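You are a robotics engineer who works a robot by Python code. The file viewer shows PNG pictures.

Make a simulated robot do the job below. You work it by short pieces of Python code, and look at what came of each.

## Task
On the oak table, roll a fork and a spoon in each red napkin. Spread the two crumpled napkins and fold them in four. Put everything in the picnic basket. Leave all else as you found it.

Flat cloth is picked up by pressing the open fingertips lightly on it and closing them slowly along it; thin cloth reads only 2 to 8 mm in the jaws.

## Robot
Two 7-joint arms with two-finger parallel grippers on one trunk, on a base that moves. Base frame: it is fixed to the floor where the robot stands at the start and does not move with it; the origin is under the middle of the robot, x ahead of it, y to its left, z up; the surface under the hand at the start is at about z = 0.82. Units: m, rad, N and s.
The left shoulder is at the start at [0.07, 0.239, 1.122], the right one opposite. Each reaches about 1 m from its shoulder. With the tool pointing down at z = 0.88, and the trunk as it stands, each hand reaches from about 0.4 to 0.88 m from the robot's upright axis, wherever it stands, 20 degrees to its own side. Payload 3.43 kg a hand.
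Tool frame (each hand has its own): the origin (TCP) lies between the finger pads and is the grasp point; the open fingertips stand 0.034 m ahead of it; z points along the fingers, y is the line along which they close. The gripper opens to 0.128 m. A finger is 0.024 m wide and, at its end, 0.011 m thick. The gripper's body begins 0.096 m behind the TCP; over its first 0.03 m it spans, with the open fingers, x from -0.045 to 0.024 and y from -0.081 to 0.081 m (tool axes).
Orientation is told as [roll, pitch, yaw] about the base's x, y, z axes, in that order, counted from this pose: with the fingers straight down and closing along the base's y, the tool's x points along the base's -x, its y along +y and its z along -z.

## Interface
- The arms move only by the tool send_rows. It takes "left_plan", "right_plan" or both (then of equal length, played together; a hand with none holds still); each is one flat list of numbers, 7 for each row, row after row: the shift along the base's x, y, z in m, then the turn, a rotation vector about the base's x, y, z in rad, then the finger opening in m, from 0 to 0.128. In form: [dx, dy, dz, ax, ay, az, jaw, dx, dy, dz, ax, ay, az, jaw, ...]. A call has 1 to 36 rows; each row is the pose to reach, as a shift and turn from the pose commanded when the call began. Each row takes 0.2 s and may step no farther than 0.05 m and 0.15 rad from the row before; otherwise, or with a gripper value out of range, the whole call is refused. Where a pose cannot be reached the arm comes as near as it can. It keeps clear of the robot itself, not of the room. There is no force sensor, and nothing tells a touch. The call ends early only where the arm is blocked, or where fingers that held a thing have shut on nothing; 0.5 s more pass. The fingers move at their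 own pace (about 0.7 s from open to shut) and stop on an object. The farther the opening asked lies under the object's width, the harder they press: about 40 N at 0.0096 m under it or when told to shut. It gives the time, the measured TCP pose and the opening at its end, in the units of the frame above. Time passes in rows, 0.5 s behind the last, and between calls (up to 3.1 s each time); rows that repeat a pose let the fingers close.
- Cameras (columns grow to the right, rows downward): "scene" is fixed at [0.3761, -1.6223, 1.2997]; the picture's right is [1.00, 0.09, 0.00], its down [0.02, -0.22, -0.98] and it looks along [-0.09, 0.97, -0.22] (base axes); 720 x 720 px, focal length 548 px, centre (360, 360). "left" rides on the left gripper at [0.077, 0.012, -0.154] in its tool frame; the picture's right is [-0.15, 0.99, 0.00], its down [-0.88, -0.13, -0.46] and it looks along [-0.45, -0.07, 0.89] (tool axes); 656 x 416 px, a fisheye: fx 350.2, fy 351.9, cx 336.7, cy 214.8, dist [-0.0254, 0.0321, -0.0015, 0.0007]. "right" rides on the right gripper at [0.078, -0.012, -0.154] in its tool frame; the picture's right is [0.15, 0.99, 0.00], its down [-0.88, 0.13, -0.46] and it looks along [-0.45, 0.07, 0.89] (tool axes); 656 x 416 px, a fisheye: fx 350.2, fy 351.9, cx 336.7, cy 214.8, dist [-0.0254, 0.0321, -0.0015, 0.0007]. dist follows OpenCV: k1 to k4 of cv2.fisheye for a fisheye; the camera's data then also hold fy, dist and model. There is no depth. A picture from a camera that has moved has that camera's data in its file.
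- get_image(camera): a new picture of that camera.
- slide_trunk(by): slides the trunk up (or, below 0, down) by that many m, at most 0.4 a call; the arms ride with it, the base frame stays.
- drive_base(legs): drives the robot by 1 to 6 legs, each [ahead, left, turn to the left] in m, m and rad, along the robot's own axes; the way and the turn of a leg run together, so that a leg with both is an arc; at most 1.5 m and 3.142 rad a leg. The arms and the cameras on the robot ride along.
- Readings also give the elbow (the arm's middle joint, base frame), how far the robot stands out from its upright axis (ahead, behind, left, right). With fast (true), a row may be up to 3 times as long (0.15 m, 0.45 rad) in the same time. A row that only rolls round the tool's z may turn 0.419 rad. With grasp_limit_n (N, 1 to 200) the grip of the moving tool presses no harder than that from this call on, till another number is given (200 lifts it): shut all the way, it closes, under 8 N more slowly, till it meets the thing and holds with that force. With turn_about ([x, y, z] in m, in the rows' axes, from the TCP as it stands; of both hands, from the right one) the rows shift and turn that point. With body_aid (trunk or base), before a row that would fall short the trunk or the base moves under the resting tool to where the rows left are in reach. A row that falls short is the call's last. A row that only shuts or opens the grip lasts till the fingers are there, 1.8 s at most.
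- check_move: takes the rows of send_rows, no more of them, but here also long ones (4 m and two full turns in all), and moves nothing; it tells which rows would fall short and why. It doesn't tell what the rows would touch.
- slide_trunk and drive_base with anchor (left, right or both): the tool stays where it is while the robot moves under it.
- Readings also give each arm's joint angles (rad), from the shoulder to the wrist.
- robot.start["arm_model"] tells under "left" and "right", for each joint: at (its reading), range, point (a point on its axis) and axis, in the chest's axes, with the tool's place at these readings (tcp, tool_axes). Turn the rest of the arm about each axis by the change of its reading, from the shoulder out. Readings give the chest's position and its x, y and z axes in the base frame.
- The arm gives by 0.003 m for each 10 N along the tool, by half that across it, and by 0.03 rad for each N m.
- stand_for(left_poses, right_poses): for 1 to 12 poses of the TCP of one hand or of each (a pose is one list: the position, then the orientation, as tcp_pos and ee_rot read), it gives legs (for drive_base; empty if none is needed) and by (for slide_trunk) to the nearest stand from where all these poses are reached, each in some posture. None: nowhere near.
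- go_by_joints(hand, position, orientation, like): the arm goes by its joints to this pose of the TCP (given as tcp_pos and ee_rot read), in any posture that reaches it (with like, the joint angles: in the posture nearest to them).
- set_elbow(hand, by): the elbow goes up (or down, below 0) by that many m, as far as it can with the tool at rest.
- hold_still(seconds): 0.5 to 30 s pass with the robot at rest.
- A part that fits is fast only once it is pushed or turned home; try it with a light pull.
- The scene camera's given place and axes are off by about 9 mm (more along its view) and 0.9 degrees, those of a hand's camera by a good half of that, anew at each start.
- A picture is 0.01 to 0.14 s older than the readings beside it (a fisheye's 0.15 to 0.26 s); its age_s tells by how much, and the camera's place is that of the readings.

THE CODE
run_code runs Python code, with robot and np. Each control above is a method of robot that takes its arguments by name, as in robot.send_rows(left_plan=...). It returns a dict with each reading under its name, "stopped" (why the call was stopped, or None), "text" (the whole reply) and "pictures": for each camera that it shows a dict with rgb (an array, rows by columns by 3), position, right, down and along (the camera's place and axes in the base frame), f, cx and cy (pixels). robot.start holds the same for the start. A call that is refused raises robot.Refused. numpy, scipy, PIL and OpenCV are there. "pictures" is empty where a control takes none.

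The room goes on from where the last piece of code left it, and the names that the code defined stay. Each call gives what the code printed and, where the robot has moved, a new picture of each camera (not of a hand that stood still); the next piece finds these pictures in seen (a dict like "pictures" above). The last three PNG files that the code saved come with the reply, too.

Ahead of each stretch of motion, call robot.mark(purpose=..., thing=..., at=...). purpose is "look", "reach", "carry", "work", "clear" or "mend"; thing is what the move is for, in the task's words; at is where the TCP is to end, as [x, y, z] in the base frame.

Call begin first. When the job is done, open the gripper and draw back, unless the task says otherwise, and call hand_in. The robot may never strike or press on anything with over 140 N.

Request:
begin()

```text
The code runs in /workdir/runs/start0.
clock: 0.0
left_tcp_pos: [0.6187, 0.258, 1.0308]
left_ee_rot: [0.0, 0.0, 0.002]
left_grip_width: 0.128
left_joint angles: [1.85, 0.75, -1.59, 1.681, -1.351, 1.716, -2.197]
left_elbow: [0.393, 0.508, 1.214]
right_tcp_pos: [0.6393, -0.1998, 1.0029]
right_ee_rot: [-0.002, 0.004, -0.002]
right_grip_width: 0.128
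right_joint angles: [1.763, 0.627, -1.543, 1.62, -1.408, 1.703, -2.133]
right_elbow: [0.429, -0.464, 1.193]
trunk travel left (down, up): [-0.602, 0.338]
robot x, y, heading: [0.0008, -0.0032, -0.003]
stands out: [0.69, 0.3, 0.58, 0.54]
chest position: [0.0051, 0.0003, 1.1214]
chest axes: [[1.0, 0.0, -0.0046], [0.0, 1.0, -0.0002], [0.0046, 0.0002, 1.0]]
at 0 s; pictures: scene, right, left
```

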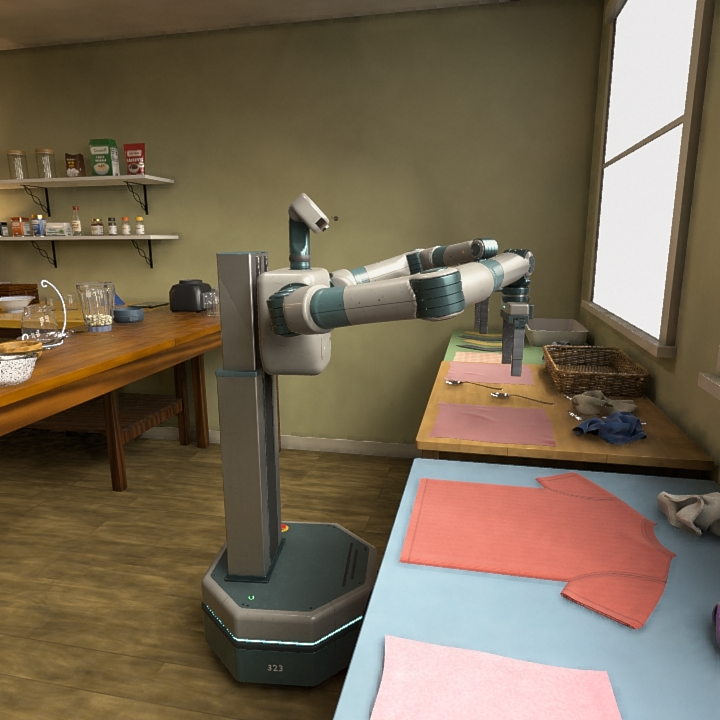

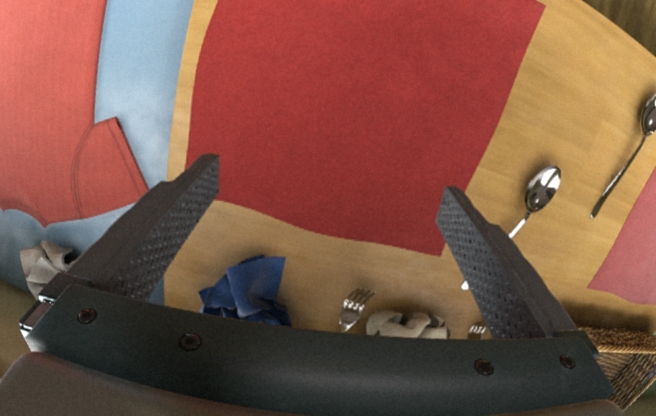

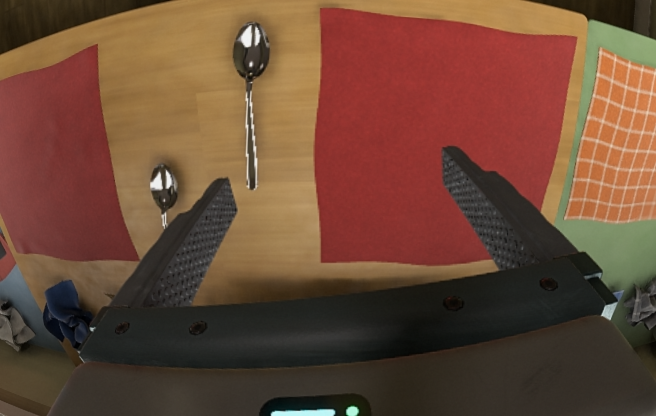

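```python
import cv2, json
from PIL import Image
S=robot.start
print(S.keys())
for k,v in S['pictures'].items():
    print(k,{a:(b if a!='rgb' else b.shape) for a,b in v.items()})
print(S['arm_model'])
sc=S['pictures']['scene']['rgb']
Image.fromarray(sc[290:500,400:720]).resize((1440,945),Image.LANCZOS).save('a.png')
Image.fromarray(S['pictures']['left']['rgb']).resize((1312,832),Image.LANCZOS).rotate(180).save('b.png')
Image.fromarray(S['pictures']['right']['rgb']).resize((1312,832),Image.LANCZOS).rotate(180).save('c.png')
```

```text
dict_keys(['stopped', 'text', 'clock', 'left_tcp_pos', 'left_ee_rot', 'left_grip_width', 'left_joint angles', 'left_elbow', 'right_tcp_pos', 'right_ee_rot', 'right_grip_width', 'right_joint angles', 'right_elbow', 'trunk travel left (down, up)', 'robot x, y, heading', 'stands out', 'chest position', 'chest axes', 'pictures', 'arm_model'])
scene {'position': array([ 0.3761, -1.6223,  1.2997]), 'right': array([0.9957, 0.0924, 0.    ]), 'down': array([ 0.0204, -0.2195, -0.9754]), 'along': array([-0.0901,  0.9712, -0.2204]), 'f': 547.6, 'cx': 360.0, 'cy': 360.0, 'age_s': 0.051, 'rgb': (720, 720, 3)}
right {'position': array([ 0.5618, -0.2109,  1.1571]), 'right': array([-0.1454,  0.9894, -0.0012]), 'down': array([0.8817, 0.13  , 0.4536]), 'along': array([ 0.4489,  0.0648, -0.8912]), 'f': 350.2, 'cx': 336.7, 'cy': 214.8, 'fy': 351.9, 'dist': array([-0.0254,  0.0321, -0.0015,  0.0007]), 'model': 'fisheye', 'age_s': 0.185, 'rgb': (416, 656, 3)}
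left {'position': array([0.5418, 0.2701, 1.1852]), 'right': array([ 1.446e-01,  9.894e-01, -2.000e-04]), 'down': array([ 0.8806, -0.1286,  0.4561]), 'along': array([ 0.4513, -0.0662, -0.8899]), 'f': 350.2, 'cx': 336.7, 'cy': 214.8, 'fy': 351.9, 'dist': array([-0.0254,  0.0321, -0.0015,  0.0007]), 'model': 'fisheye', 'age_s': 0.188, 'rgb': (416, 656, 3)}
{'left': {'at': [1.84987, 0.75084, -1.58999, 1.6804, -1.35106, 1.71583, -2.1965], 'range': [[-1.15192, 2.96706], [-0.40143, 2.56563], [-2.56563, 2.56563], [0.03491, 2.51327], [-2.86234, 2.86234], [-2.00713, 2.00713], [-3.00197, 3.00197]], 'point': [[0.0649, 0.163, 0.0007], [0.0649, 0.2392, 0.0007], [0.1551, 0.3269, 0.027], [0.3871, 0.5076, 0.094], [0.4747, 0.4408, 0.1173], [0.6073, 0.2574, 0.1514], [0.6078, 0.2574, 0.0964]], 'axis': [[0.0, -1.0, -0.0002], [-0.2798, -0.0002, 0.9601], [-0.7019, -0.6822, -0.2047], [0.2672, 0.0143, -0.9635], [-0.5796, 0.8012, -0.1488], [0.8096, 0.5869, 0.007], [-0.0083, -0.0005, 1.0]], 'slides': [False, False, False, False, False, False, False], 'tcp': [0.6093, 0.2575, -0.0846], 'tool_axes': [[-1.0, -0.0015, -0.0083], [-0.0015, 1.0, 0.0005], [0.0083, 0.0005, -1.0]]}, 'right': {'at': [1.76296, 0.62622, -1.54305, 1.62054, -1.40883, 1.70274, -2.13332], 'range': [[-1.15192, 2.96706], [-0.40143, 2.56563], [-2.56563, 2.56563], [0.03491, 2.51327], [-2.86234, 2.86234], [-2.00713, 2.00713], [-3.00197, 3.00197]], 'point': [[0.0649, -0.1635, 0.0006], [0.0649, -0.2397, 0.0006], [0.167, -0.315, 0.0209], [0.4239, -0.4644, 0.073], [0.5077, -0.3919, 0.0928], [0.6287, -0.2001, 0.1235], [0.6291, -0.2001, 0.0685]], 'axis': [[0.0, -1.0, -0.0002], [0.1955, 0.0002, -0.9807], [0.7946, -0.5861, 0.1583], [-0.2113, -0.0227, 0.9771], [0.529, 0.838, 0.1338], [-0.8452, 0.5344, -0.0054], [0.0058, -0.001, -1.0]], 'slides':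 [False, False, False, False, False, False, False], 'tcp': [0.6301, -0.2003, -0.1125], 'tool_axes': [[-1.0, 0.0013, -0.0058], [0.0013, 1.0, -0.0009], [0.0058, -0.001, -1.0]]}}
at 0 s; pictures: a.png, b.png, c.png
```

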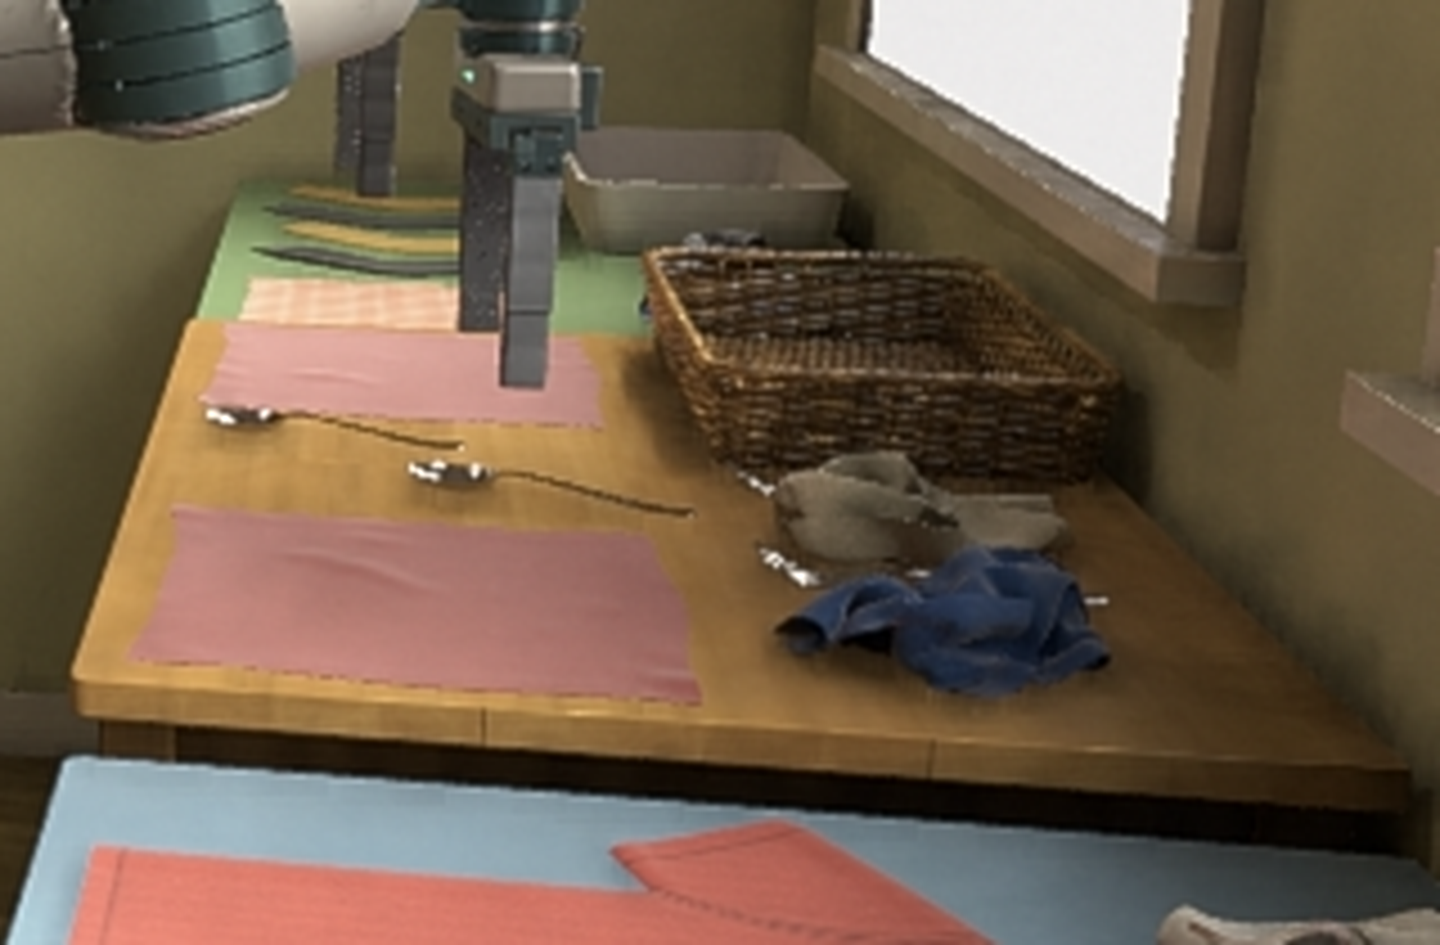

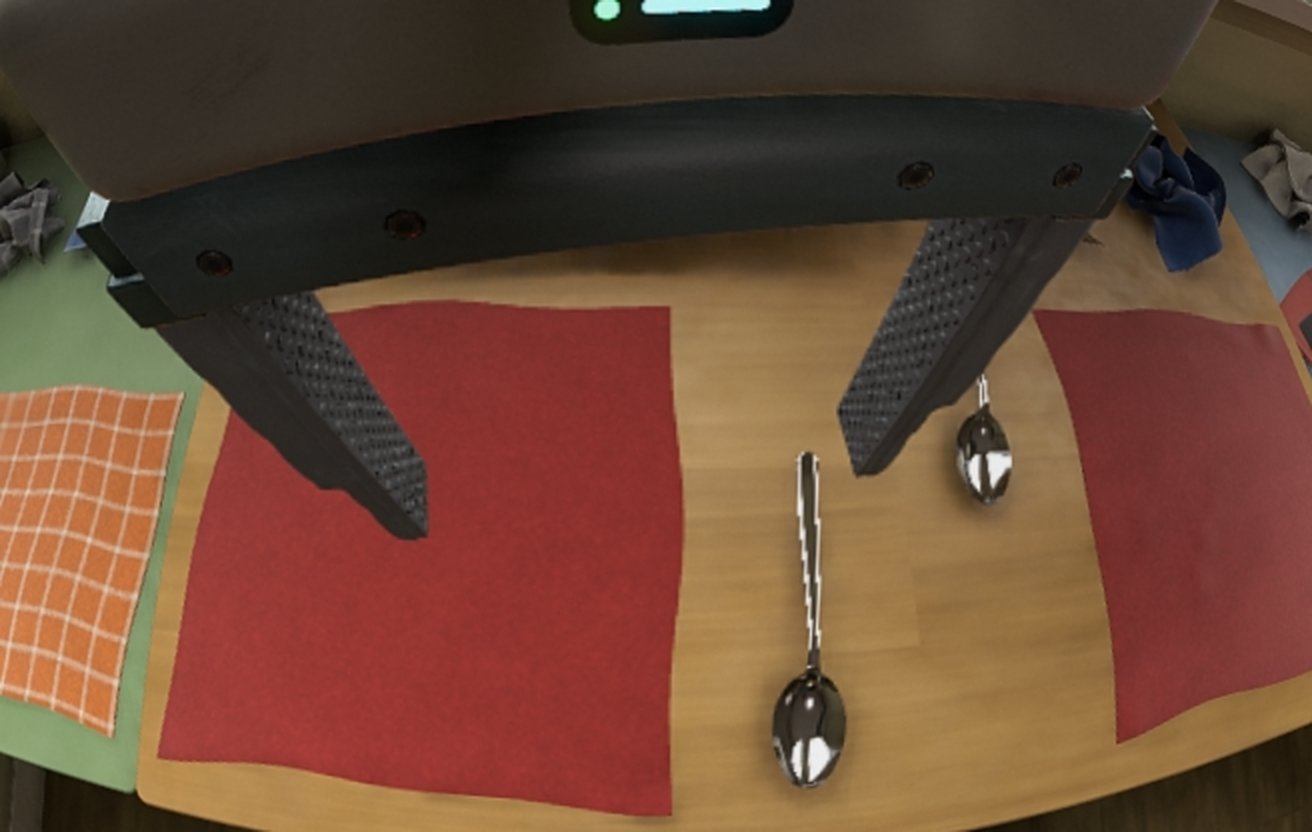

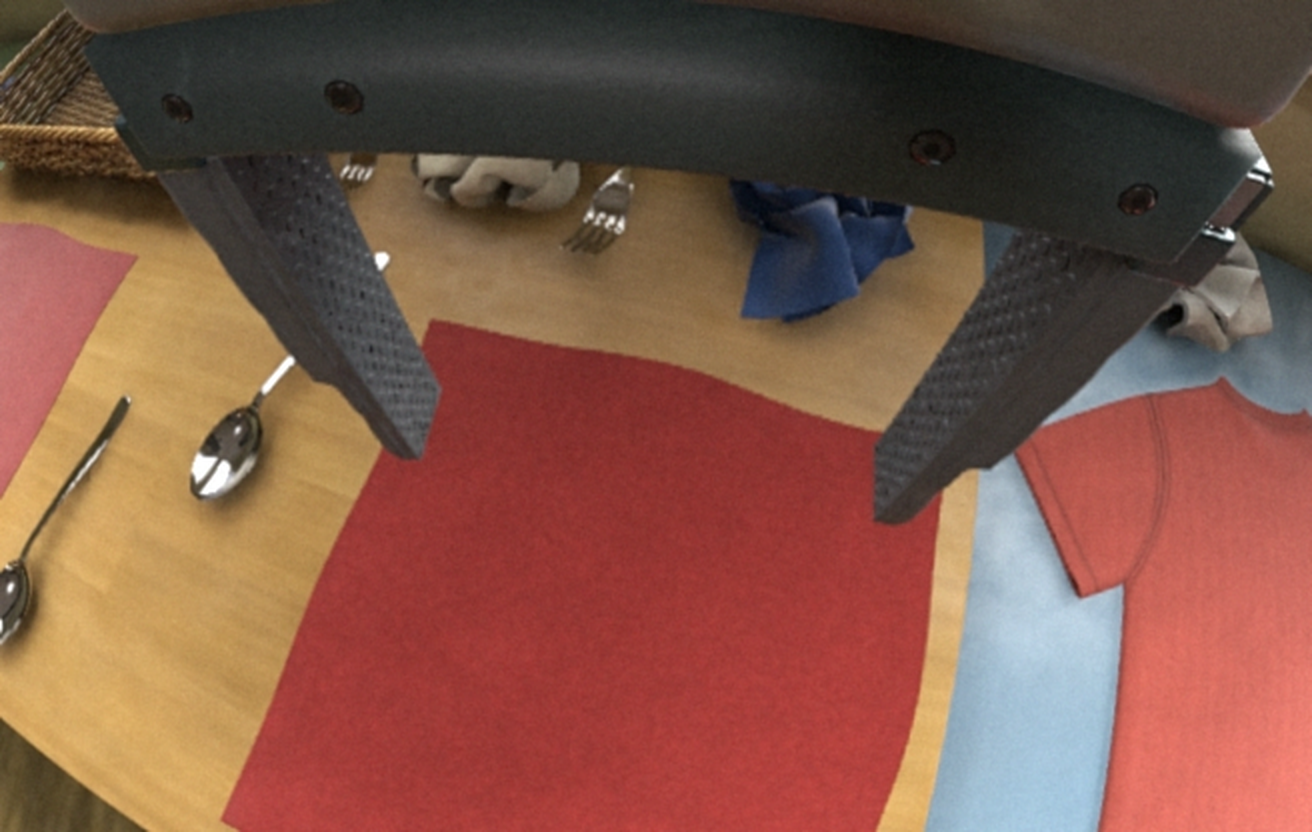

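```python
from scipy.spatial.transform import Rotation as Rot, Slerp
from PIL import ImageDraw
def proj(c,P):
    P=np.asarray(P,float); d=P-c['position']
    x=d@c['right']; y=d@c['down']; z=d@c['along']
    if c.get('model')=='fisheye':
        r=np.hypot(x,y); th=np.arctan2(r,z); k=c['dist']
        td=th*(1+k[0]*th**2+k[1]*th**4+k[2]*th**6+k[3]*th**8)
        s=td/np.maximum(r,1e-9)
        return np.stack([c['f']*x*s+c['cx'],c['fy']*y*s+c['cy']],-1)
    return np.stack([c['f']*x/z+c['cx'],c['f']*y/z+c['cy']],-1)
def ray(c,u,v):
    if c.get('model')=='fisheye':
        a=(u-c['cx'])/c['f']; b=(v-c['cy'])/c['fy']; td=np.hypot(a,b); th=td; k=c['dist']
        for _ in range(20):
            th=td/(1+k[0]*th**2+k[1]*th**4+k[2]*th**6+k[3]*th**8)
        s=np.sin(th)/max(td,1e-9)
        d=a*s*c['right']+b*s*c['down']+np.cos(th)*c['along']
    else:
        d=(u-c['cx'])/c['f']*c['right']+(v-c['cy'])/c['f']*c['down']+c['along']
    return d/np.linalg.norm(d)
def onz(c,u,v,z=0.82):
    d=ray(c,u,v); t=(z-c['position'][2])/d[2]; return c['position']+t*d
def tri(obs):
    A=np.zeros((3,3)); b=np.zeros(3)
    for c,u,v in obs:
        d=ray(c,u,v); M=np.eye(3)-np.outer(d,d); A+=M; b+=M@c['position']
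    P=np.linalg.solve(A,b)
    return P,[np.round(proj(c,P)-[u,v],1) for c,u,v in obs]
def top(c,z=0.82,xr=(0.3,1.2),yr=(-0.6,0.7),ppm=1000,grid=0.05,name=None):
    xs=np.arange(xr[1],xr[0],-1/ppm); ys=np.arange(yr[1],yr[0],-1/ppm)
    X,Y=np.meshgrid(xs,ys,indexing='ij')
    uv=proj(c,np.stack([X,Y,np.full_like(X,z)],-1)).astype(np.float32)
    im=cv2.remap(c['rgb'],uv[...,0],uv[...,1],cv2.INTER_CUBIC)
    I=Image.fromarray(im).convert('RGB'); D=ImageDraw.Draw(I,'RGBA')
    if grid:
        for x in np.arange(np.ceil(xr[0]/grid)*grid,xr[1],grid):
            r=(xr[1]-x)*ppm; D.line([(0,r),(I.width,r)],fill=(255,255,255,60)); D.text((2,r-11),'%.2f'%x,fill=(0,255,255,255))
        for y in np.arange(np.ceil(yr[0]/grid)*grid,yr[1],grid):
            q=(yr[1]-y)*ppm; D.line([(q,0),(q,I.height)],fill=(255,255,255,60)); D.text((q+2,2),'%.2f'%y,fill=(0,255,255,255))
    if name: I.save(name)
    return I
P0=S['pictures']
top(P0['left'],name='a.png'); top(P0['right'],name='b.png'); top(P0['scene'],name='c.png')
L,R,C=P0['left'],P0['right'],P0['scene']
# napkin corners
print(tri([(L,320.5,262.5),(R,587.5,288),(C,400+602/4.5,290+428/4.5)]))
print(tri([(L,138.5,260.5),(R,440,255.5),(C,400+652/4.5,290+535/4.5)]))
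print(tri([(L,97.5,44.5),(R,544.5,5.5),(C,400+174/4.5,290+506/4.5)]))
print(tri([(L,138.5,260.5),(R,440,255.5)]))
print(tri([(L,97.5,44.5),(R,544.5,5.5)]))
print(tri([(L,320.5,262.5),(R,587.5,288)]))
```

```text
(array([0.79751861, 0.21368942, 0.81370385]), [array([1.7, 1.2]), array([-2.4, -3.9]), array([ 0.4, -1.6])])
(array([ 0.76849719, -0.05684967,  0.81179694]), [array([1.7, 2.8]), array([-2.1, -2.9]), array([-0.8, -0.7])])
(array([ 0.46387624, -0.00801762,  0.8094803 ]), [array([ 1.3, -0.2]), array([-3.4,  1.8]), array([-1. , -1.2])])
(array([ 0.76528553, -0.05565856,  0.81606601]), [array([0.3, 2.5]), array([ 0.4, -3.1])])
(array([ 0.46302019, -0.00698527,  0.8140241 ]), [array([-0.4, -0.9]), array([-0.3,  1.1])])
(array([0.79490539, 0.21255801, 0.8209578 ]), [array([0.3, 2.9]), array([ 0.3, -2.5])])
at 0 s; pictures: a.png, b.png, c.png
```

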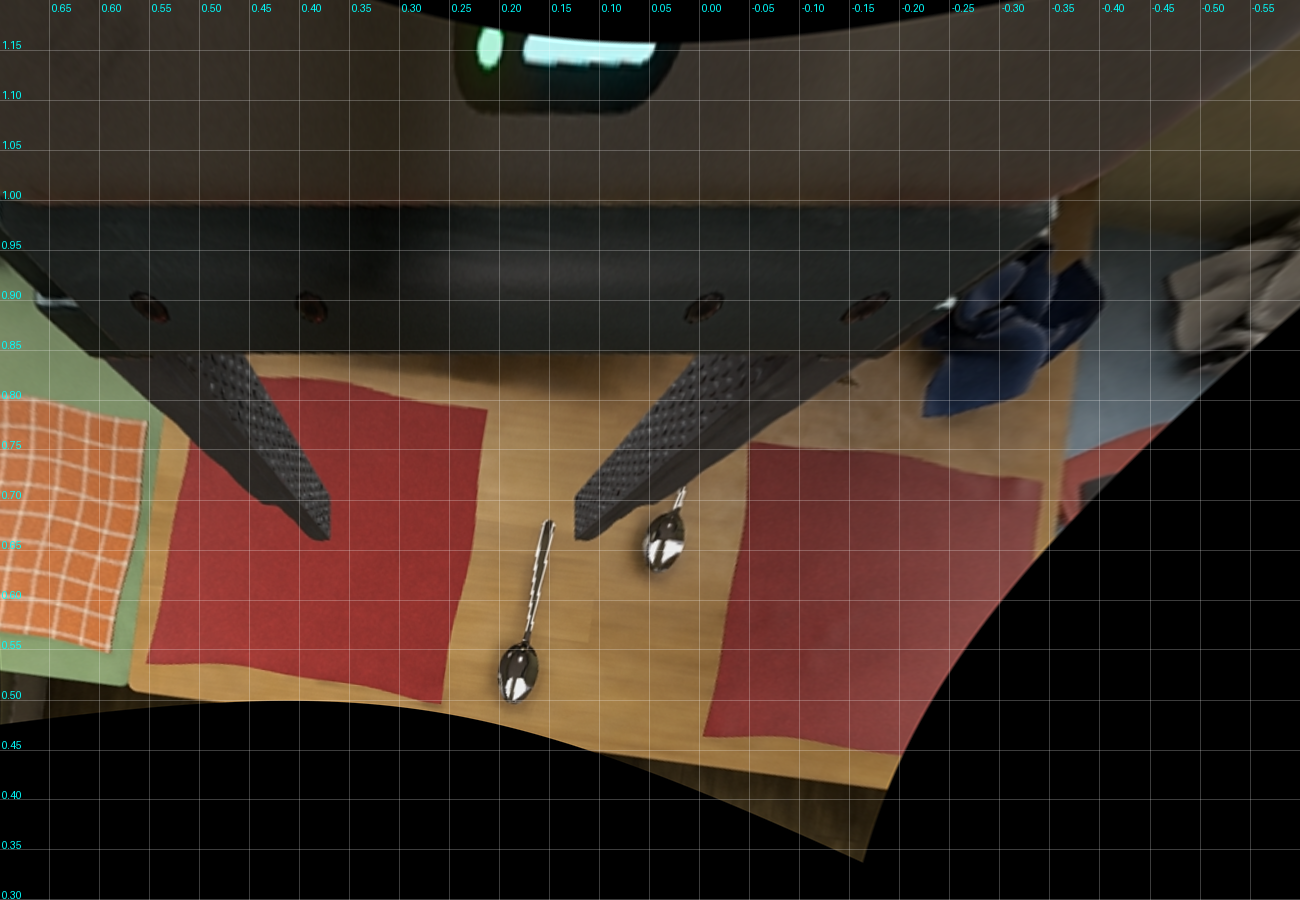

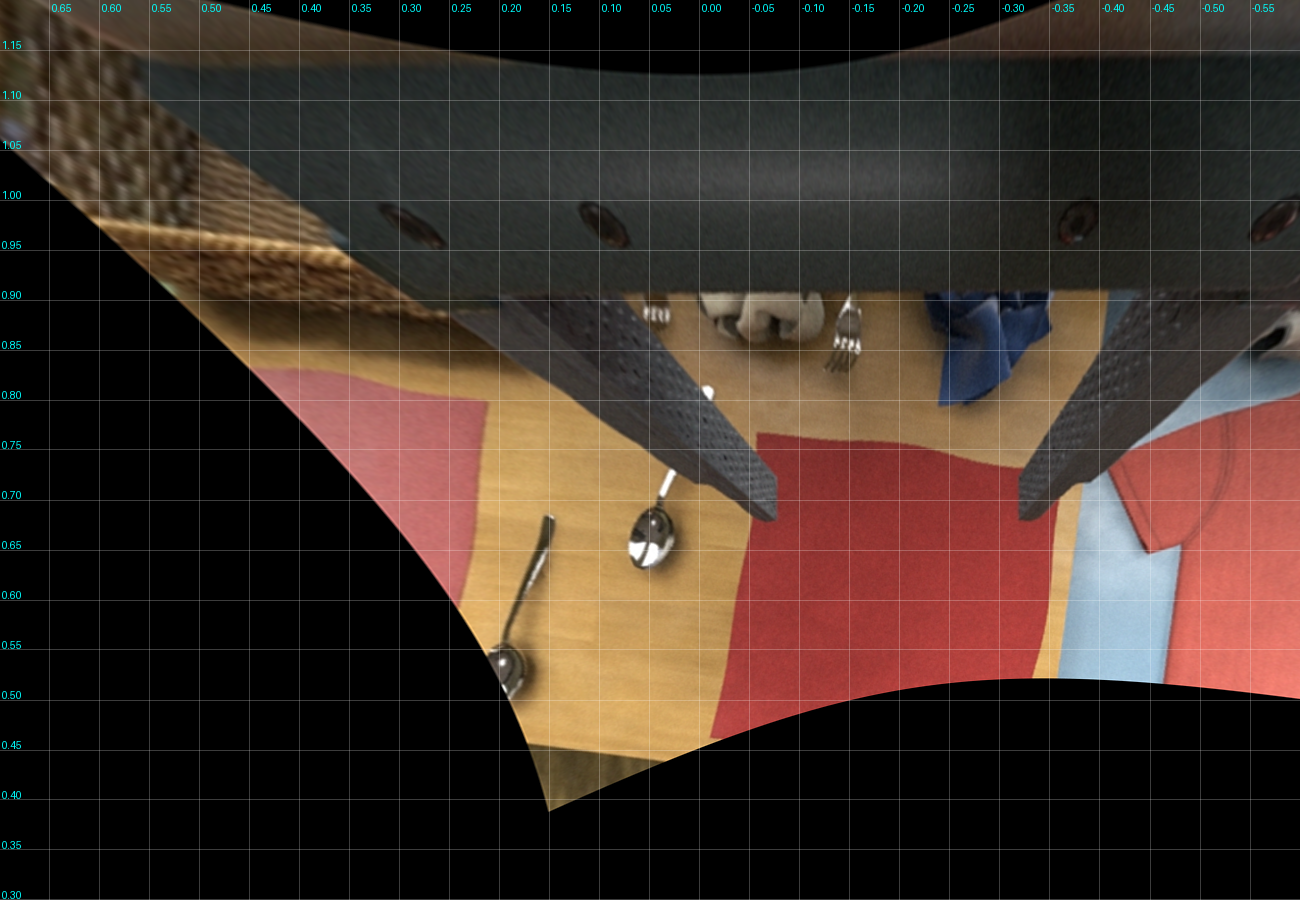

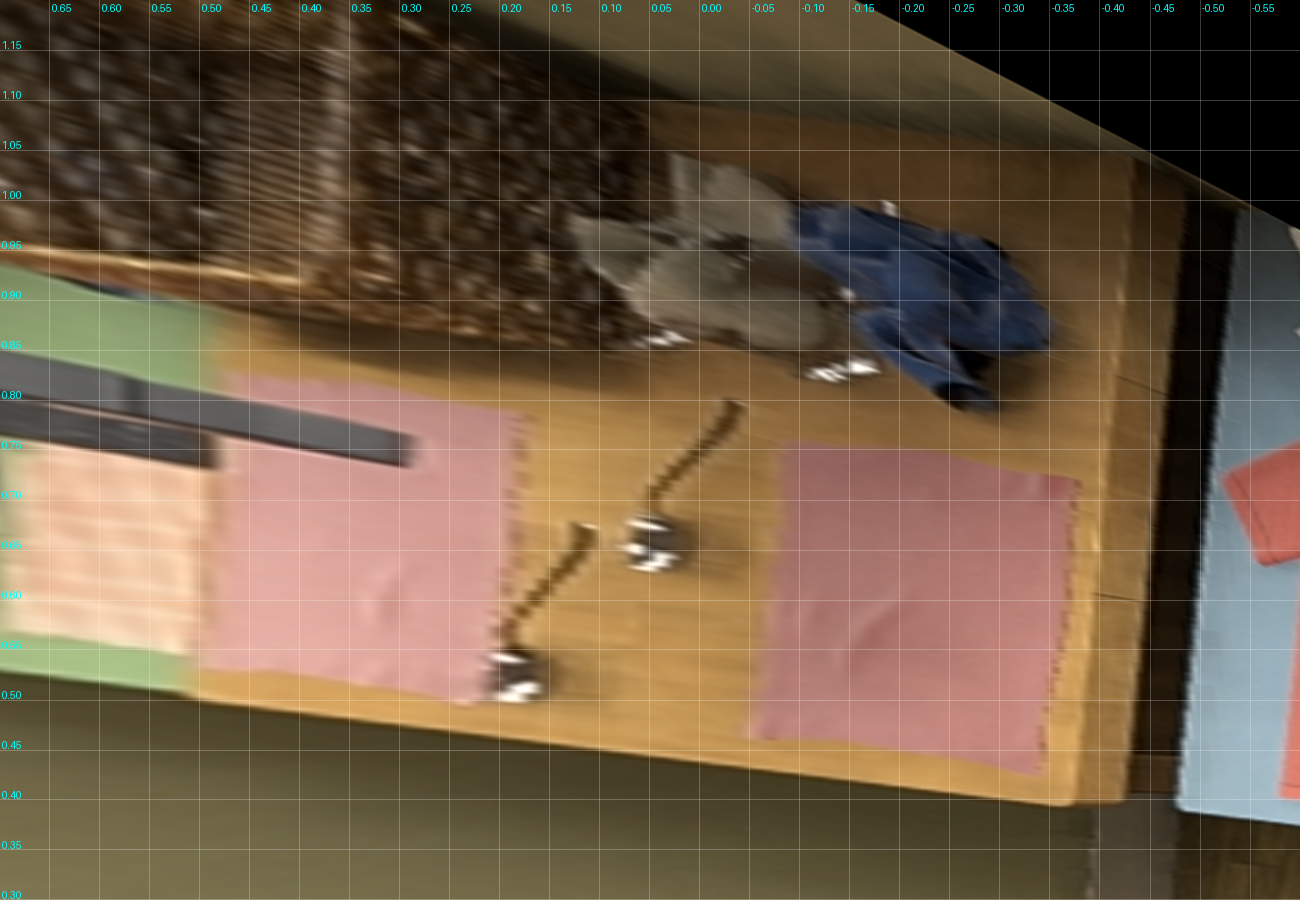

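```python
TH=np.radians(-7.3)
U=np.array([np.cos(TH),np.sin(TH),0]); V=np.array([-np.sin(TH),np.cos(TH),0]); Z=np.array([0,0,1.])
RT=np.stack([U,V,Z],1)
def W(u,v,z): return u*U+v*V+z*Z
def T(p): return np.asarray(p)@RT
R0=np.diag([-1.,1,-1])
def Rrpy(r): return Rot.from_euler('xyz',r).as_matrix()@R0
def rpy(Rm): return Rot.from_matrix(Rm@R0).as_euler('xyz')
def ori(yaw=0,pitch=0,roll=0):
    # table frame; yaw about z, then pitch about table V (+: fingers point back to the robot), roll about table U
    return RT@Rot.from_euler('x',roll,degrees=True).as_matrix()@Rot.from_euler('y',pitch,degrees=True).as_matrix()@Rot.from_euler('z',yaw,degrees=True).as_matrix()@R0
def pose(u,v,z,**k): return list(W(u,v,z))+list(rpy(ori(**k)))
print(T(ori(pitch=30)[:,2]))
def s(px,py): return (400+px/4.5,290+py/4.5)
# basket rim in the scene picture, heights guessed from the front wall
for nm,p in dict(rimNR=(712,365),rimFR=(1118,378),rimNL=(645,255),rimFL=(985,262)).items():
    print(nm,[np.round(T(onz(C,*s(*p),z)),3) for z in (0.90,0.915,0.93)])
for nm,p in dict(botNR=(722,470),botFR=(1095,482),tabFR=(1408,770),tabNR=(75,680),blueN=(65,760)).items():
    print(nm,np.round(T(onz(C,*s(*p),0.812)),3))
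print('rim from right cam',[np.round(T(onz(R,600,350,z)),3) for z in (0.90,0.915,0.93)])
for p in [(1160,258),(1160,303),(1243,258),(818,48),(1345,375),(1345,425)]:
    d=ray(C,*s(*p)); 
    print(p,[np.round(T(C['position']+d*(u-T(C['position'])[0])/T(d)[0]),3) for u in (1.04,1.08,1.11)])
print(robot.stand_for(left_poses=[pose(0.92,0.153,0.85),pose(0.56,0.24,0.85),pose(0.55,0.465,0.85,yaw=90)],right_poses=[pose(0.91,-0.03,0.85),pose(0.71,0.11,0.85),pose(0.55,-0.1,0.85,yaw=-90)]))
Image.fromarray(sc[480:720,170:450]).resize((1120,960),Image.LANCZOS).save('a.png')
```

```text
[-5.00000000e-01 -1.02934802e-17 -8.66025404e-01]
rimNR [array([0.815, 0.147, 0.9  ]), array([0.806, 0.083, 0.915]), array([0.797, 0.019, 0.93 ])]
rimFR [array([1.072, 0.168, 0.9  ]), array([1.054, 0.103, 0.915]), array([1.035, 0.038, 0.93 ])]
rimNL [array([0.808, 0.532, 0.9  ]), array([0.8  , 0.454, 0.915]), array([0.791, 0.375, 0.93 ])]
rimFL [array([1.075, 0.562, 0.9  ]), array([1.057, 0.483, 0.915]), array([1.038, 0.403, 0.93 ])]
botNR [0.834 0.201 0.812]
botFR [1.082 0.226 0.812]
tabFR [ 1.097 -0.279  0.812]
tabNR [ 0.439 -0.301  0.812]
blueN [ 0.448 -0.412  0.812]
rim from right cam [array([0.821, 0.335, 0.9  ]), array([0.807, 0.308, 0.915]), array([0.793, 0.28 , 0.93 ])]
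(1160, 258) [array([1.04 , 0.003, 1.012]), array([1.08 , 0.139, 0.987]), array([1.11 , 0.241, 0.968])]
(1160, 303) [array([ 1.04 , -0.007,  0.987]), array([1.08 , 0.128, 0.96 ]), array([1.11 , 0.229, 0.939])]
(1243, 258) [array([ 1.04 , -0.134,  1.039]), array([ 1.08 , -0.01 ,  1.016]), array([1.11 , 0.082, 0.999])]
(818, 48) [array([1.04 , 1.204, 1.001]), array([1.08 , 1.444, 0.976]), array([1.11 , 1.624, 0.956])]
(1345, 375) [array([ 1.04 , -0.291,  1.013]), array([ 1.08 , -0.181,  0.988]), array([ 1.11 , -0.098,  0.969])]
(1345, 425) [array([ 1.04 , -0.299,  0.99 ]), array([ 1.08 , -0.19 ,  0.964]), array([ 1.11 , -0.107,  0.943])]
{'stopped': None, 'text': 'legs: [[0.45, 0.075, 0.0]]\nby: 0.3', 'legs': [[0.45, 0.075, 0.0]], 'by': 0.3, 'pictures': {}}
at 0 s; pictures: scene, a.png
```

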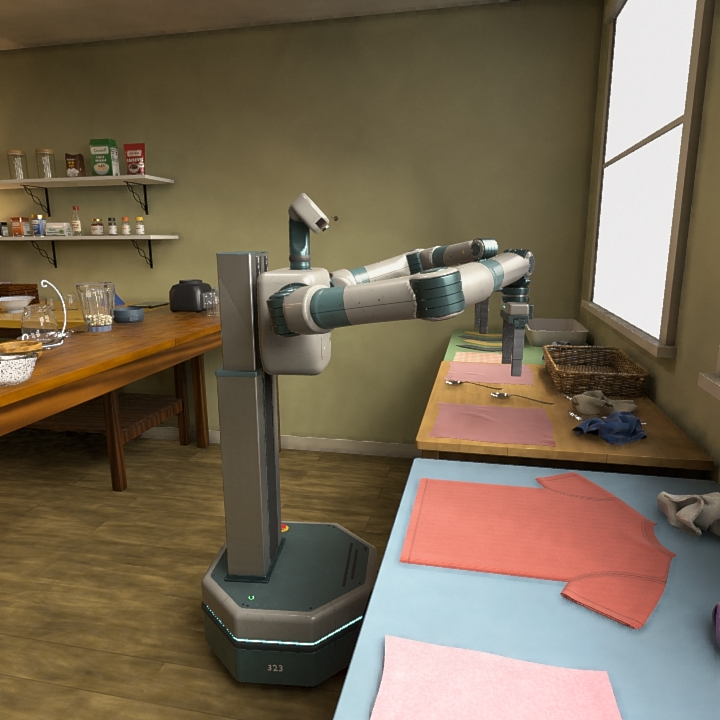

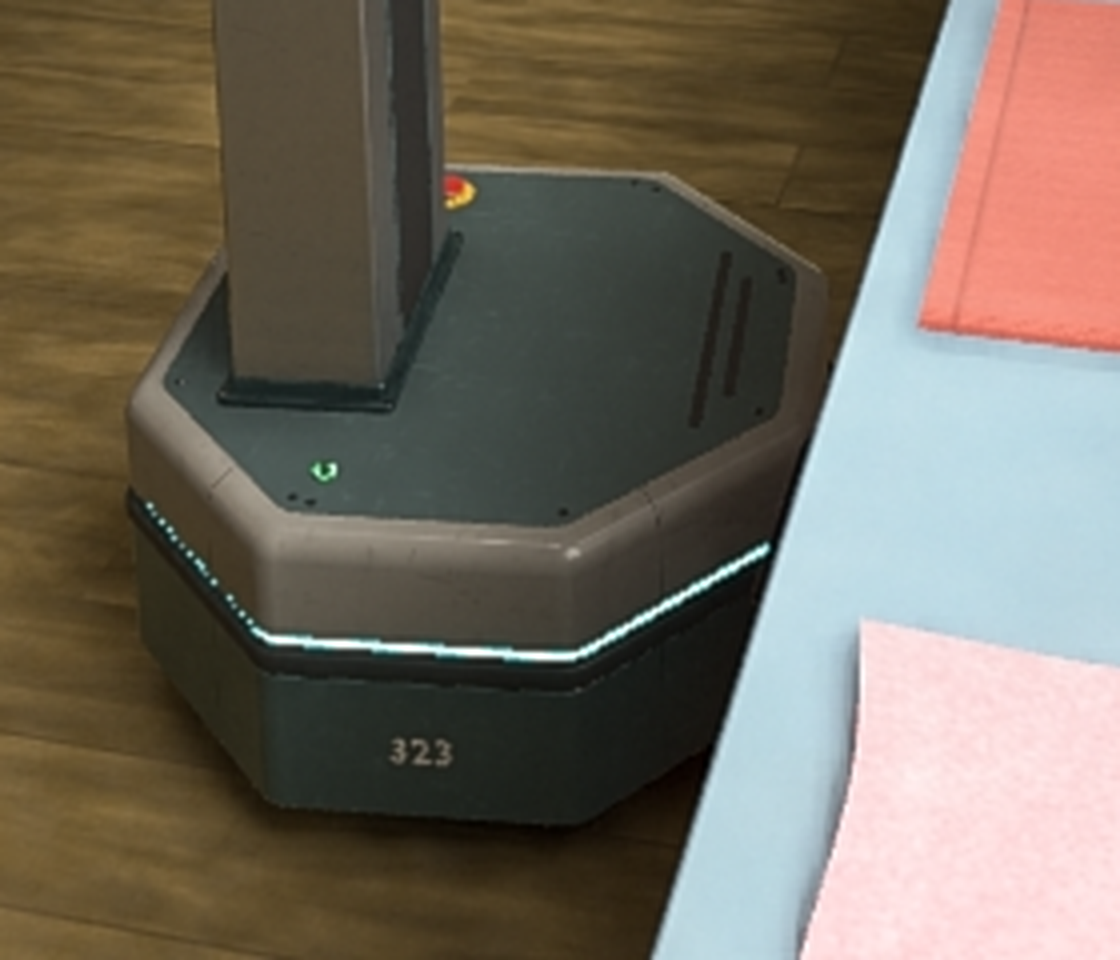

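```python
from scipy.optimize import least_squares
AM=S['arm_model']
def fk(h,q,full=False):
    m=AM[h]; Rm=np.eye(3); t=np.zeros(3); pts=[]
    for i in range(7):
        a=np.array(m['axis'][i]); a/=np.linalg.norm(a); p=np.array(m['point'][i])
        pts.append(Rm@p+t)
        r=Rot.from_rotvec(a*(q[i]-m['at'][i])).as_matrix()
        t=t+Rm@(p-r@p); Rm=Rm@r
    P=Rm@np.array(m['tcp'])+t; A=Rm@np.array(m['tool_axes']).T
    return (P,A,pts) if full else (P,A)
def ik(h,p,Rm,q0=None):
    m=AM[h]; q0=np.array(m['at'] if q0 is None else q0); lo,hi=np.array(m['range']).T
    def f(q):
        P,A=fk(h,q); return np.r_[(P-p),0.3*Rot.from_matrix(A@Rm.T).as_rotvec(),0.002*(q-q0)]
    r=least_squares(f,np.clip(q0,lo+.031,hi-.031),bounds=(lo+.03,hi-.03))
    return r.x,np.linalg.norm(r.fun[:6])
def test(h,u,v,z,base=(0.13,0.18,1.1214),**k):
    p=np.array([u-base[0]-0.005,v-base[1],z-base[2]]); Rm=RT.T@ori(**k)
    q,e=ik(h,p,Rm); print(h,(u,v,z),k,np.round(q,2),round(e,4))
for b in [(0.13,0.18,1.1214),(0.18,0.18,1.1214)]:
    print(b)
    test('left',0.92,0.153,0.85,b); test('left',0.92,0.153,0.85,b,pitch=-12); test('right',0.92,0.153,0.85,b,pitch=-12)
    test('right',0.91,-0.03,0.85,b); test('left',0.56,0.24,0.85,b); test('left',0.55,0.465,0.85,b,yaw=90); test('right',0.55,-0.1,0.85,b,yaw=-90)
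    test('left',0.475,0.0,0.85,b); test('right',0.475,-0.22,0.85,b);test('right',0.475,0.36,0.85,b);test('left',0.42,0.0,0.85,b,pitch=-30)
```

```text
(0.13, 0.18, 1.1214)
left (0.92, 0.153, 0.85) {} [ 1.53 -0.25 -1.7   0.24 -1.47  1.51 -2.66] 0.0009
left (0.92, 0.153, 0.85) {'pitch': -12} [ 1.57 -0.   -1.73  0.86 -1.63  1.32 -2.25] 0.0
right (0.92, 0.153, 0.85) {'pitch': -12} [ 1.55  0.13 -1.67  0.99 -1.69  1.34 -2.25] 0.0
right (0.91, -0.03, 0.85) {} [ 1.54  0.37 -1.64  0.95 -1.55  1.5  -2.57] 0.0
left (0.56, 0.24, 0.85) {} [ 1.54  0.45 -1.65  2.23 -1.65  1.51 -1.36] 0.0
left (0.55, 0.465, 0.85) {'yaw': 90} [ 1.55  1.08 -1.68  2.38 -1.66  1.49 -0.26] 0.0001
right (0.55, -0.1, 0.85) {'yaw': -90} [ 1.5   1.06 -1.61  2.38 -1.67  1.53 -0.25] 0.0001
left (0.475, 0.0, 0.85) {} [ 1.55 -0.19 -1.66  1.9  -1.61  1.5  -1.05] 0.0
right (0.475, -0.22, 0.85) {} [ 1.57  1.49 -1.71  2.48 -1.68  1.49 -2.14] 0.0004
right (0.475, 0.36, 0.85) {} [ 1.51 -0.19 -1.63  1.9  -1.64  1.54 -1.05] 0.0
left (0.42, 0.0, 0.85) {'pitch': -30} [ 1.4  -0.37 -1.71  2.16 -2.07  1.98 -0.68] 0.0209
(0.18, 0.18, 1.1214)
left (0.92, 0.153, 0.85) {} [ 1.56  0.   -1.69  0.87 -1.5   1.48 -2.27] 0.0
left (0.92, 0.153, 0.85) {'pitch': -12} [ 1.58  0.1  -1.71  1.16 -1.69  1.34 -2.05] 0.0
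right (0.92, 0.153, 0.85) {'pitch': -12} [ 1.55  0.22 -1.66  1.27 -1.74  1.37 -2.07] 0.0
right (0.91, -0.03, 0.85) {} [ 1.55  0.5  -1.64  1.25 -1.56  1.49 -2.39] 0.0
left (0.56, 0.24, 0.85) {} [ 1.52  0.42 -1.64  2.37 -1.67  1.54 -1.19] 0.0
left (0.55, 0.465, 0.85) {'yaw': 90} [ 1.53  1.12 -1.67  2.48 -1.66  1.51 -0.2 ] 0.012
right (0.55, -0.1, 0.85) {'yaw': -90} [ 1.47  1.1  -1.6   2.48 -1.66  1.54 -0.19] 0.0126
left (0.475, 0.0, 0.85) {} [ 1.54 -0.24 -1.65  1.99 -1.63  1.51 -0.9 ] 0.0
right (0.475, -0.22, 0.85) {} [ 1.51  1.58 -1.67  2.48 -1.62  1.48 -2.24] 0.0333
right (0.475, 0.36, 0.85) {} [ 1.5  -0.24 -1.63  1.99 -1.65  1.56 -0.91] 0.0
left (0.42, 0.0, 0.85) {'pitch': -30} [ 1.36 -0.37 -1.71  2.24 -2.06  1.98 -0.62] 0.0518
at 0 s; pictures: none, as the robot has not moved
```

```python
import pickle
HIST=[dict(P0)]
CMD={}; LAST={}
def upd(r):
    for k,v in r.items():
        if k!='pictures': LAST[k]=v
def sync(r,hands=('left','right')):
    upd(r)
    for h in hands:
        j=CMD[h][2] if h in CMD else r[h+'_grip_width']
        CMD[h]=[np.array(r[h+'_tcp_pos'],float),Rrpy(r[h+'_ee_rot']),j]
def rep(r):
    upd(r)
    print('t',r.get('clock'),'stopped:',r.get('stopped'))
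    for h in ('left','right'):
        p=np.array(r[h+'_tcp_pos']); e=Rot.from_matrix(Rrpy(r[h+'_ee_rot'])@CMD[h][1].T).as_rotvec()
        print(h,'uvz',np.round(T(p),4),'err mm',np.round(1000*T(p-CMD[h][0]),1),'rot err',np.round(T(e),3),'jaw',r[h+'_grip_width'],'q',np.round(r[h+'_joint angles'],2))
def mark(purpose,thing,uvz): robot.mark(purpose=purpose,thing=thing,at=[float(x) for x in W(*uvz)])
def build(segs):
    # segs: list of dict(left=(uvz,R,jaw), right=..., step=, n=) ; None entries keep the value
    cur={h:[CMD[h][0].copy(),CMD[h][1].copy(),CMD[h][2]] for h in CMD}
    rows={h:[] for h in CMD}; used=set()
    for sg in segs:
        tg={}; n=sg.get('n',1)
        for h in cur:
            t=sg.get(h)
            if t is None: tg[h]=cur[h]; continue
            used.add(h)
            tg[h]=[cur[h][0] if t[0] is None else W(*t[0]),cur[h][1] if t[1] is None else t[1],cur[h][2] if t[2] is None else t[2]]
            n=max(n,int(np.ceil(np.linalg.norm(tg[h][0]-cur[h][0])/sg.get('step',0.045)-1e-6)),int(np.ceil(Rot.from_matrix(tg[h][1]@cur[h][1].T).magnitude()/sg.get('rstep',0.14)-1e-6)))
        for h in cur:
            rv=Rot.from_matrix(tg[h][1]@cur[h][1].T).as_rotvec()
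            for i in range(1,n+1):
                a=i/n
                rows[h].append([cur[h][0]*(1-a)+tg[h][0]*a,Rot.from_rotvec(rv*a).as_matrix()@cur[h][1],cur[h][2]*(1-a)+tg[h][2]*a])
            cur[h]=tg[h]
    return {h:rows[h] for h in used}
def flat(h,rows):
    o=[]
    for p,Rm,j in rows: o+=list(p-CMD[h][0])+list(Rot.from_matrix(Rm@CMD[h][1].T).as_rotvec())+[float(np.clip(j,0,0.128))]
    return [float(x) for x in o]
def chk(segs):
    rows=build(segs); n=len(next(iter(rows.values())))
    idx=np.unique(np.linspace(0,n-1,min(n,36)).round().astype(int))
    r=robot.check_move(**{h+'_plan':flat(h,[rows[h][i] for i in idx]) for h in rows}); print(n,'rows:',r['text']); return r
def go(segs,quiet=False,**kw):
    rows=build(segs); n=len(next(iter(rows.values())))
    k=int(np.ceil(n/36)); sz=int(np.ceil(n/k))
    for i in range(0,n,sz):
        r=robot.send_rows(**{h+'_plan':flat(h,rows[h][i:i+sz]) for h in rows},**kw)
        for h in rows: CMD[h]=list(rows[h][i:i+sz][-1])
        upd(r)
        if r['stopped']: print('STOPPED',r['text']); break
    if not quiet: rep(r)
    return r
sync(S)
robot.mark(purpose='reach',thing='forks and spoons',at=[0.79,0.33,1.03])
tx=W(0.13,0.18,0); a=-TH/2
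r=robot.drive_base(legs=[[float(tx[0]*np.cos(a)-tx[1]*np.sin(a)),float(tx[0]*np.sin(a)+tx[1]*np.cos(a)),float(TH)]])
print(r['text']); sync(r); rep(r); print(r['pictures'].keys())
```

```text
clock: 2.1
left_tcp_pos: [0.7969, 0.3417, 1.03]
left_ee_rot: [0.0, 0.004, -0.124]
left_grip_width: 0.128
left_joint angles: [1.848, 0.75, -1.59, 1.677, -1.351, 1.716, -2.199]
left_elbow: [0.603, 0.617, 1.213]
right_tcp_pos: [0.7601, -0.1152, 1.0025]
right_ee_rot: [-0.002, 0.005, -0.126]
right_grip_width: 0.128
right_joint angles: [1.763, 0.625, -1.543, 1.618, -1.408, 1.703, -2.135]
right_elbow: [0.518, -0.351, 1.193]
trunk travel left (down, up): [-0.602, 0.338]
robot x, y, heading: [0.1529, 0.1615, -0.125]
stands out: [0.7, 0.3, 0.58, 0.54]
chest position: [0.1556, 0.1624, 1.1214]
chest axes: [[0.9922, -0.1248, -0.005], [0.1248, 0.9922, -0.0008], [0.0051, 0.0002, 1.0]]
t 2.1 stopped: None
left uvz [0.747  0.4402 1.03  ] err mm [0. 0. 0.] rot err [0. 0. 0.] jaw 0.128 q [ 1.85  0.75 -1.59  1.68 -1.35  1.72 -2.2 ]
right uvz [ 0.7686 -0.0177  1.0025] err mm [0. 0. 0.] rot err [0. 0. 0.] jaw 0.128 q [ 1.76  0.62 -1.54  1.62 -1.41  1.7  -2.13]
dict_keys([])
at 2 s; pictures: scene, right, left
```

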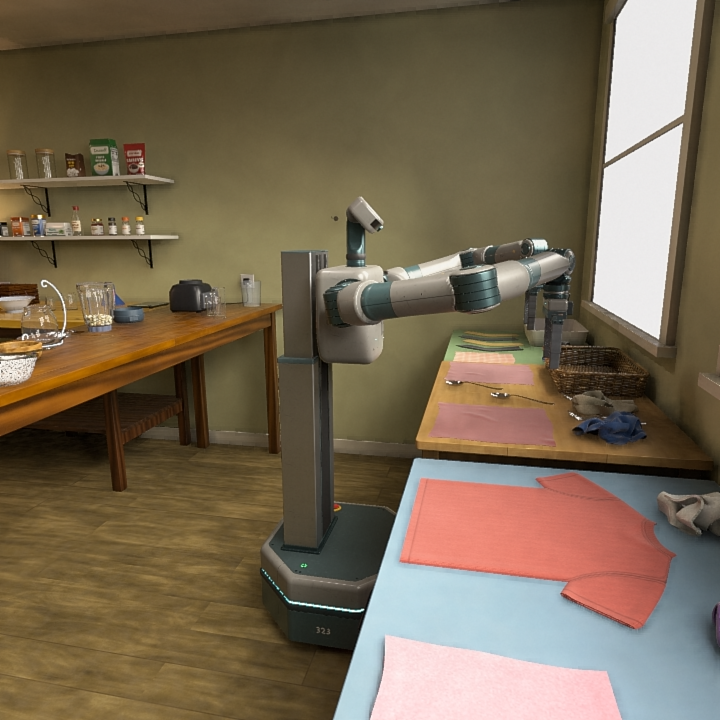

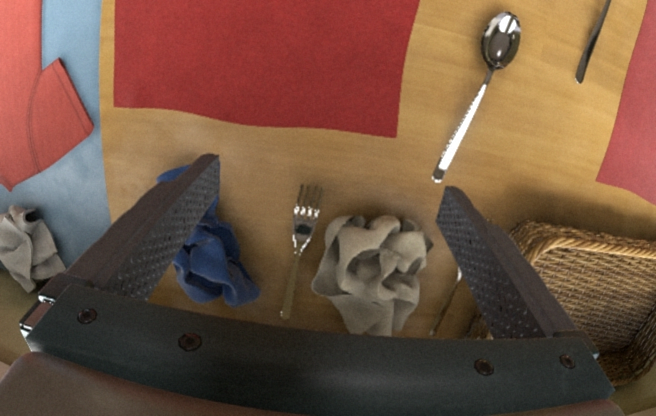

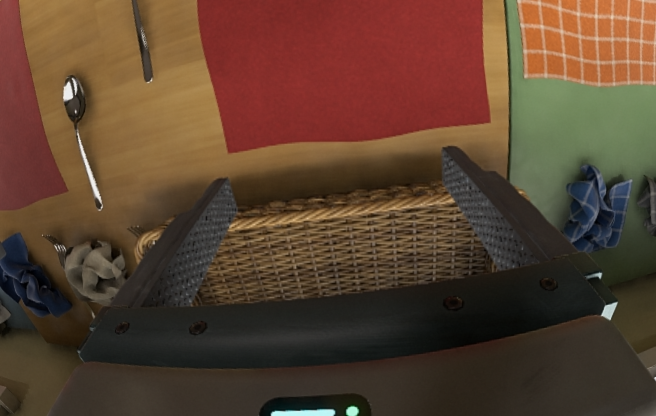

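```python
def keep():
    d={k:dict(v) for k,v in seen.items()}
    HIST.append(d); return d
P1=keep()
def top(c,z=0.815,ur=(0.35,1.15),vr=(-0.35,0.7),ppm=1200,grid=0.05,name=None):
    us=np.arange(ur[1],ur[0],-1/ppm); vs=np.arange(vr[1],vr[0],-1/ppm)
    X,Y=np.meshgrid(us,vs,indexing='ij')
    uv=proj(c,np.stack([X,Y,np.full_like(X,z)],-1)@RT.T).astype(np.float32)
    im=cv2.remap(c['rgb'],uv[...,0],uv[...,1],cv2.INTER_CUBIC)
    I=Image.fromarray(im).convert('RGB'); D=ImageDraw.Draw(I,'RGBA')
    if grid:
        for x in np.arange(np.ceil(ur[0]/grid)*grid,ur[1],grid):
            r=(ur[1]-x)*ppm; D.line([(0,r),(I.width,r)],fill=(255,255,255,50)); D.text((2,r-11),'%.2f'%x,fill=(0,255,255,255))
        for y in np.arange(np.ceil(vr[0]/grid)*grid,vr[1],grid):
            q=(vr[1]-y)*ppm; D.line([(q,0),(q,I.height)],fill=(255,255,255,50)); D.text((q+2,2),'%.2f'%y,fill=(0,255,255,255))
    if name: I.save(name)
    return I
def crop(c,u,v,r=12,k=10):
    im=np.pad(c['rgb'],((r+2,r+2),(r+2,r+2),(0,0)))
    u0,v0=int(round(u)),int(round(v))
    I=Image.fromarray(im[v0+2:v0+2*r+3,u0+2:u0+2*r+3]).resize(((2*r+1)*k,)*2,Image.BICUBIC); D=ImageDraw.Draw(I,'RGBA')
    x=(u-u0+r+.5)*k; y=(v-v0+r+.5)*k
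    D.line([(x-8,y),(x+8,y)],fill=(0,255,0,255)); D.line([(x,y-8),(x,y+8)],fill=(0,255,0,255)); D.text((2,2),'%.1f,%.1f'%(u,v),fill=(0,255,255,255))
    return I
def sheet(ims,cols,name):
    w=max(i.width for i in ims); h=max(i.height for i in ims); I=Image.new('RGB',(w*cols,h*((len(ims)+cols-1)//cols)))
    for n,i in enumerate(ims): I.paste(i,((n%cols)*w,(n//cols)*h))
    I.save(name)
def corner(c,u,v,r=11):
    # red-napkin corner: two lines fitted to the sub-pixel outline
    im=c['rgb'].astype(np.float32); g=im[...,1]/(im[...,0]+1)
    k=8; u0,v0=int(round(u)),int(round(v)); 
    gp=np.pad(g,r+1,mode='edge')[v0+1:v0+2*r+2,u0+1:u0+2*r+2]
    gp=cv2.resize(gp,None,fx=k,fy=k,interpolation=cv2.INTER_CUBIC)
    th=(np.percentile(gp,8)+np.percentile(gp,70))/2
    cs,_=cv2.findContours((gp<th).astype(np.uint8),cv2.RETR_EXTERNAL,cv2.CHAIN_APPROX_NONE)
    p=max(cs,key=len)[:,0].astype(float); p=p[(p.min(1)>1)&(p.max(1)<gp.shape[0]-2)]
    p=(p+.5)/k-.5-r+[u0,v0]; x=np.array([u,v],float)
    for _ in range(3):
        d=p-x; n=np.linalg.norm(d,axis=1); q=p[(n>2.5)&(n<r)]; d=q-x; d/=np.linalg.norm(d,axis=1)[:,None]
        m=d.mean(0); side=(m[0]*d[:,1]-m[1]*d[:,0])>0; A=[];b=[]
        for g_ in (q[side],q[~side]):
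            mu=g_.mean(0); nn=np.linalg.svd(g_-mu)[2][1]; A.append(nn); b.append(nn@mu)
        x=np.linalg.solve(A,b)
    return x
OBS=[('LFR',0,'left',320.5,262.5),('LFR',0,'right',587.5,288),('LFR',1,'left',228,153),('LFR',1,'right',596.5,180),
('RFL',0,'left',138.5,260.5),('RFL',0,'right',440,255.5),('RFL',1,'left',67,191),('RFL',1,'right',396.5,137),
('RNL',0,'left',97.5,44.5),('RNL',0,'right',544.5,5.5),('LFL',1,'left',490,123),('RFR',1,'right',114,106),('LNR',0,'left',320,8),('LNL',0,'left',576,37)]
O2=[]
for nm,i,cam,u,v in OBS:
    x=corner(HIST[i][cam],u,v); O2.append((nm,i,cam,x[0],x[1]))
sheet([crop(HIST[i][cam],u,v) for nm,i,cam,u,v in O2],5,'a.png')
top(P1['left'],name='b.png'); top(P1['right'],name='c.png')
```

```text
at 2 s; pictures: a.png, b.png, c.png
```

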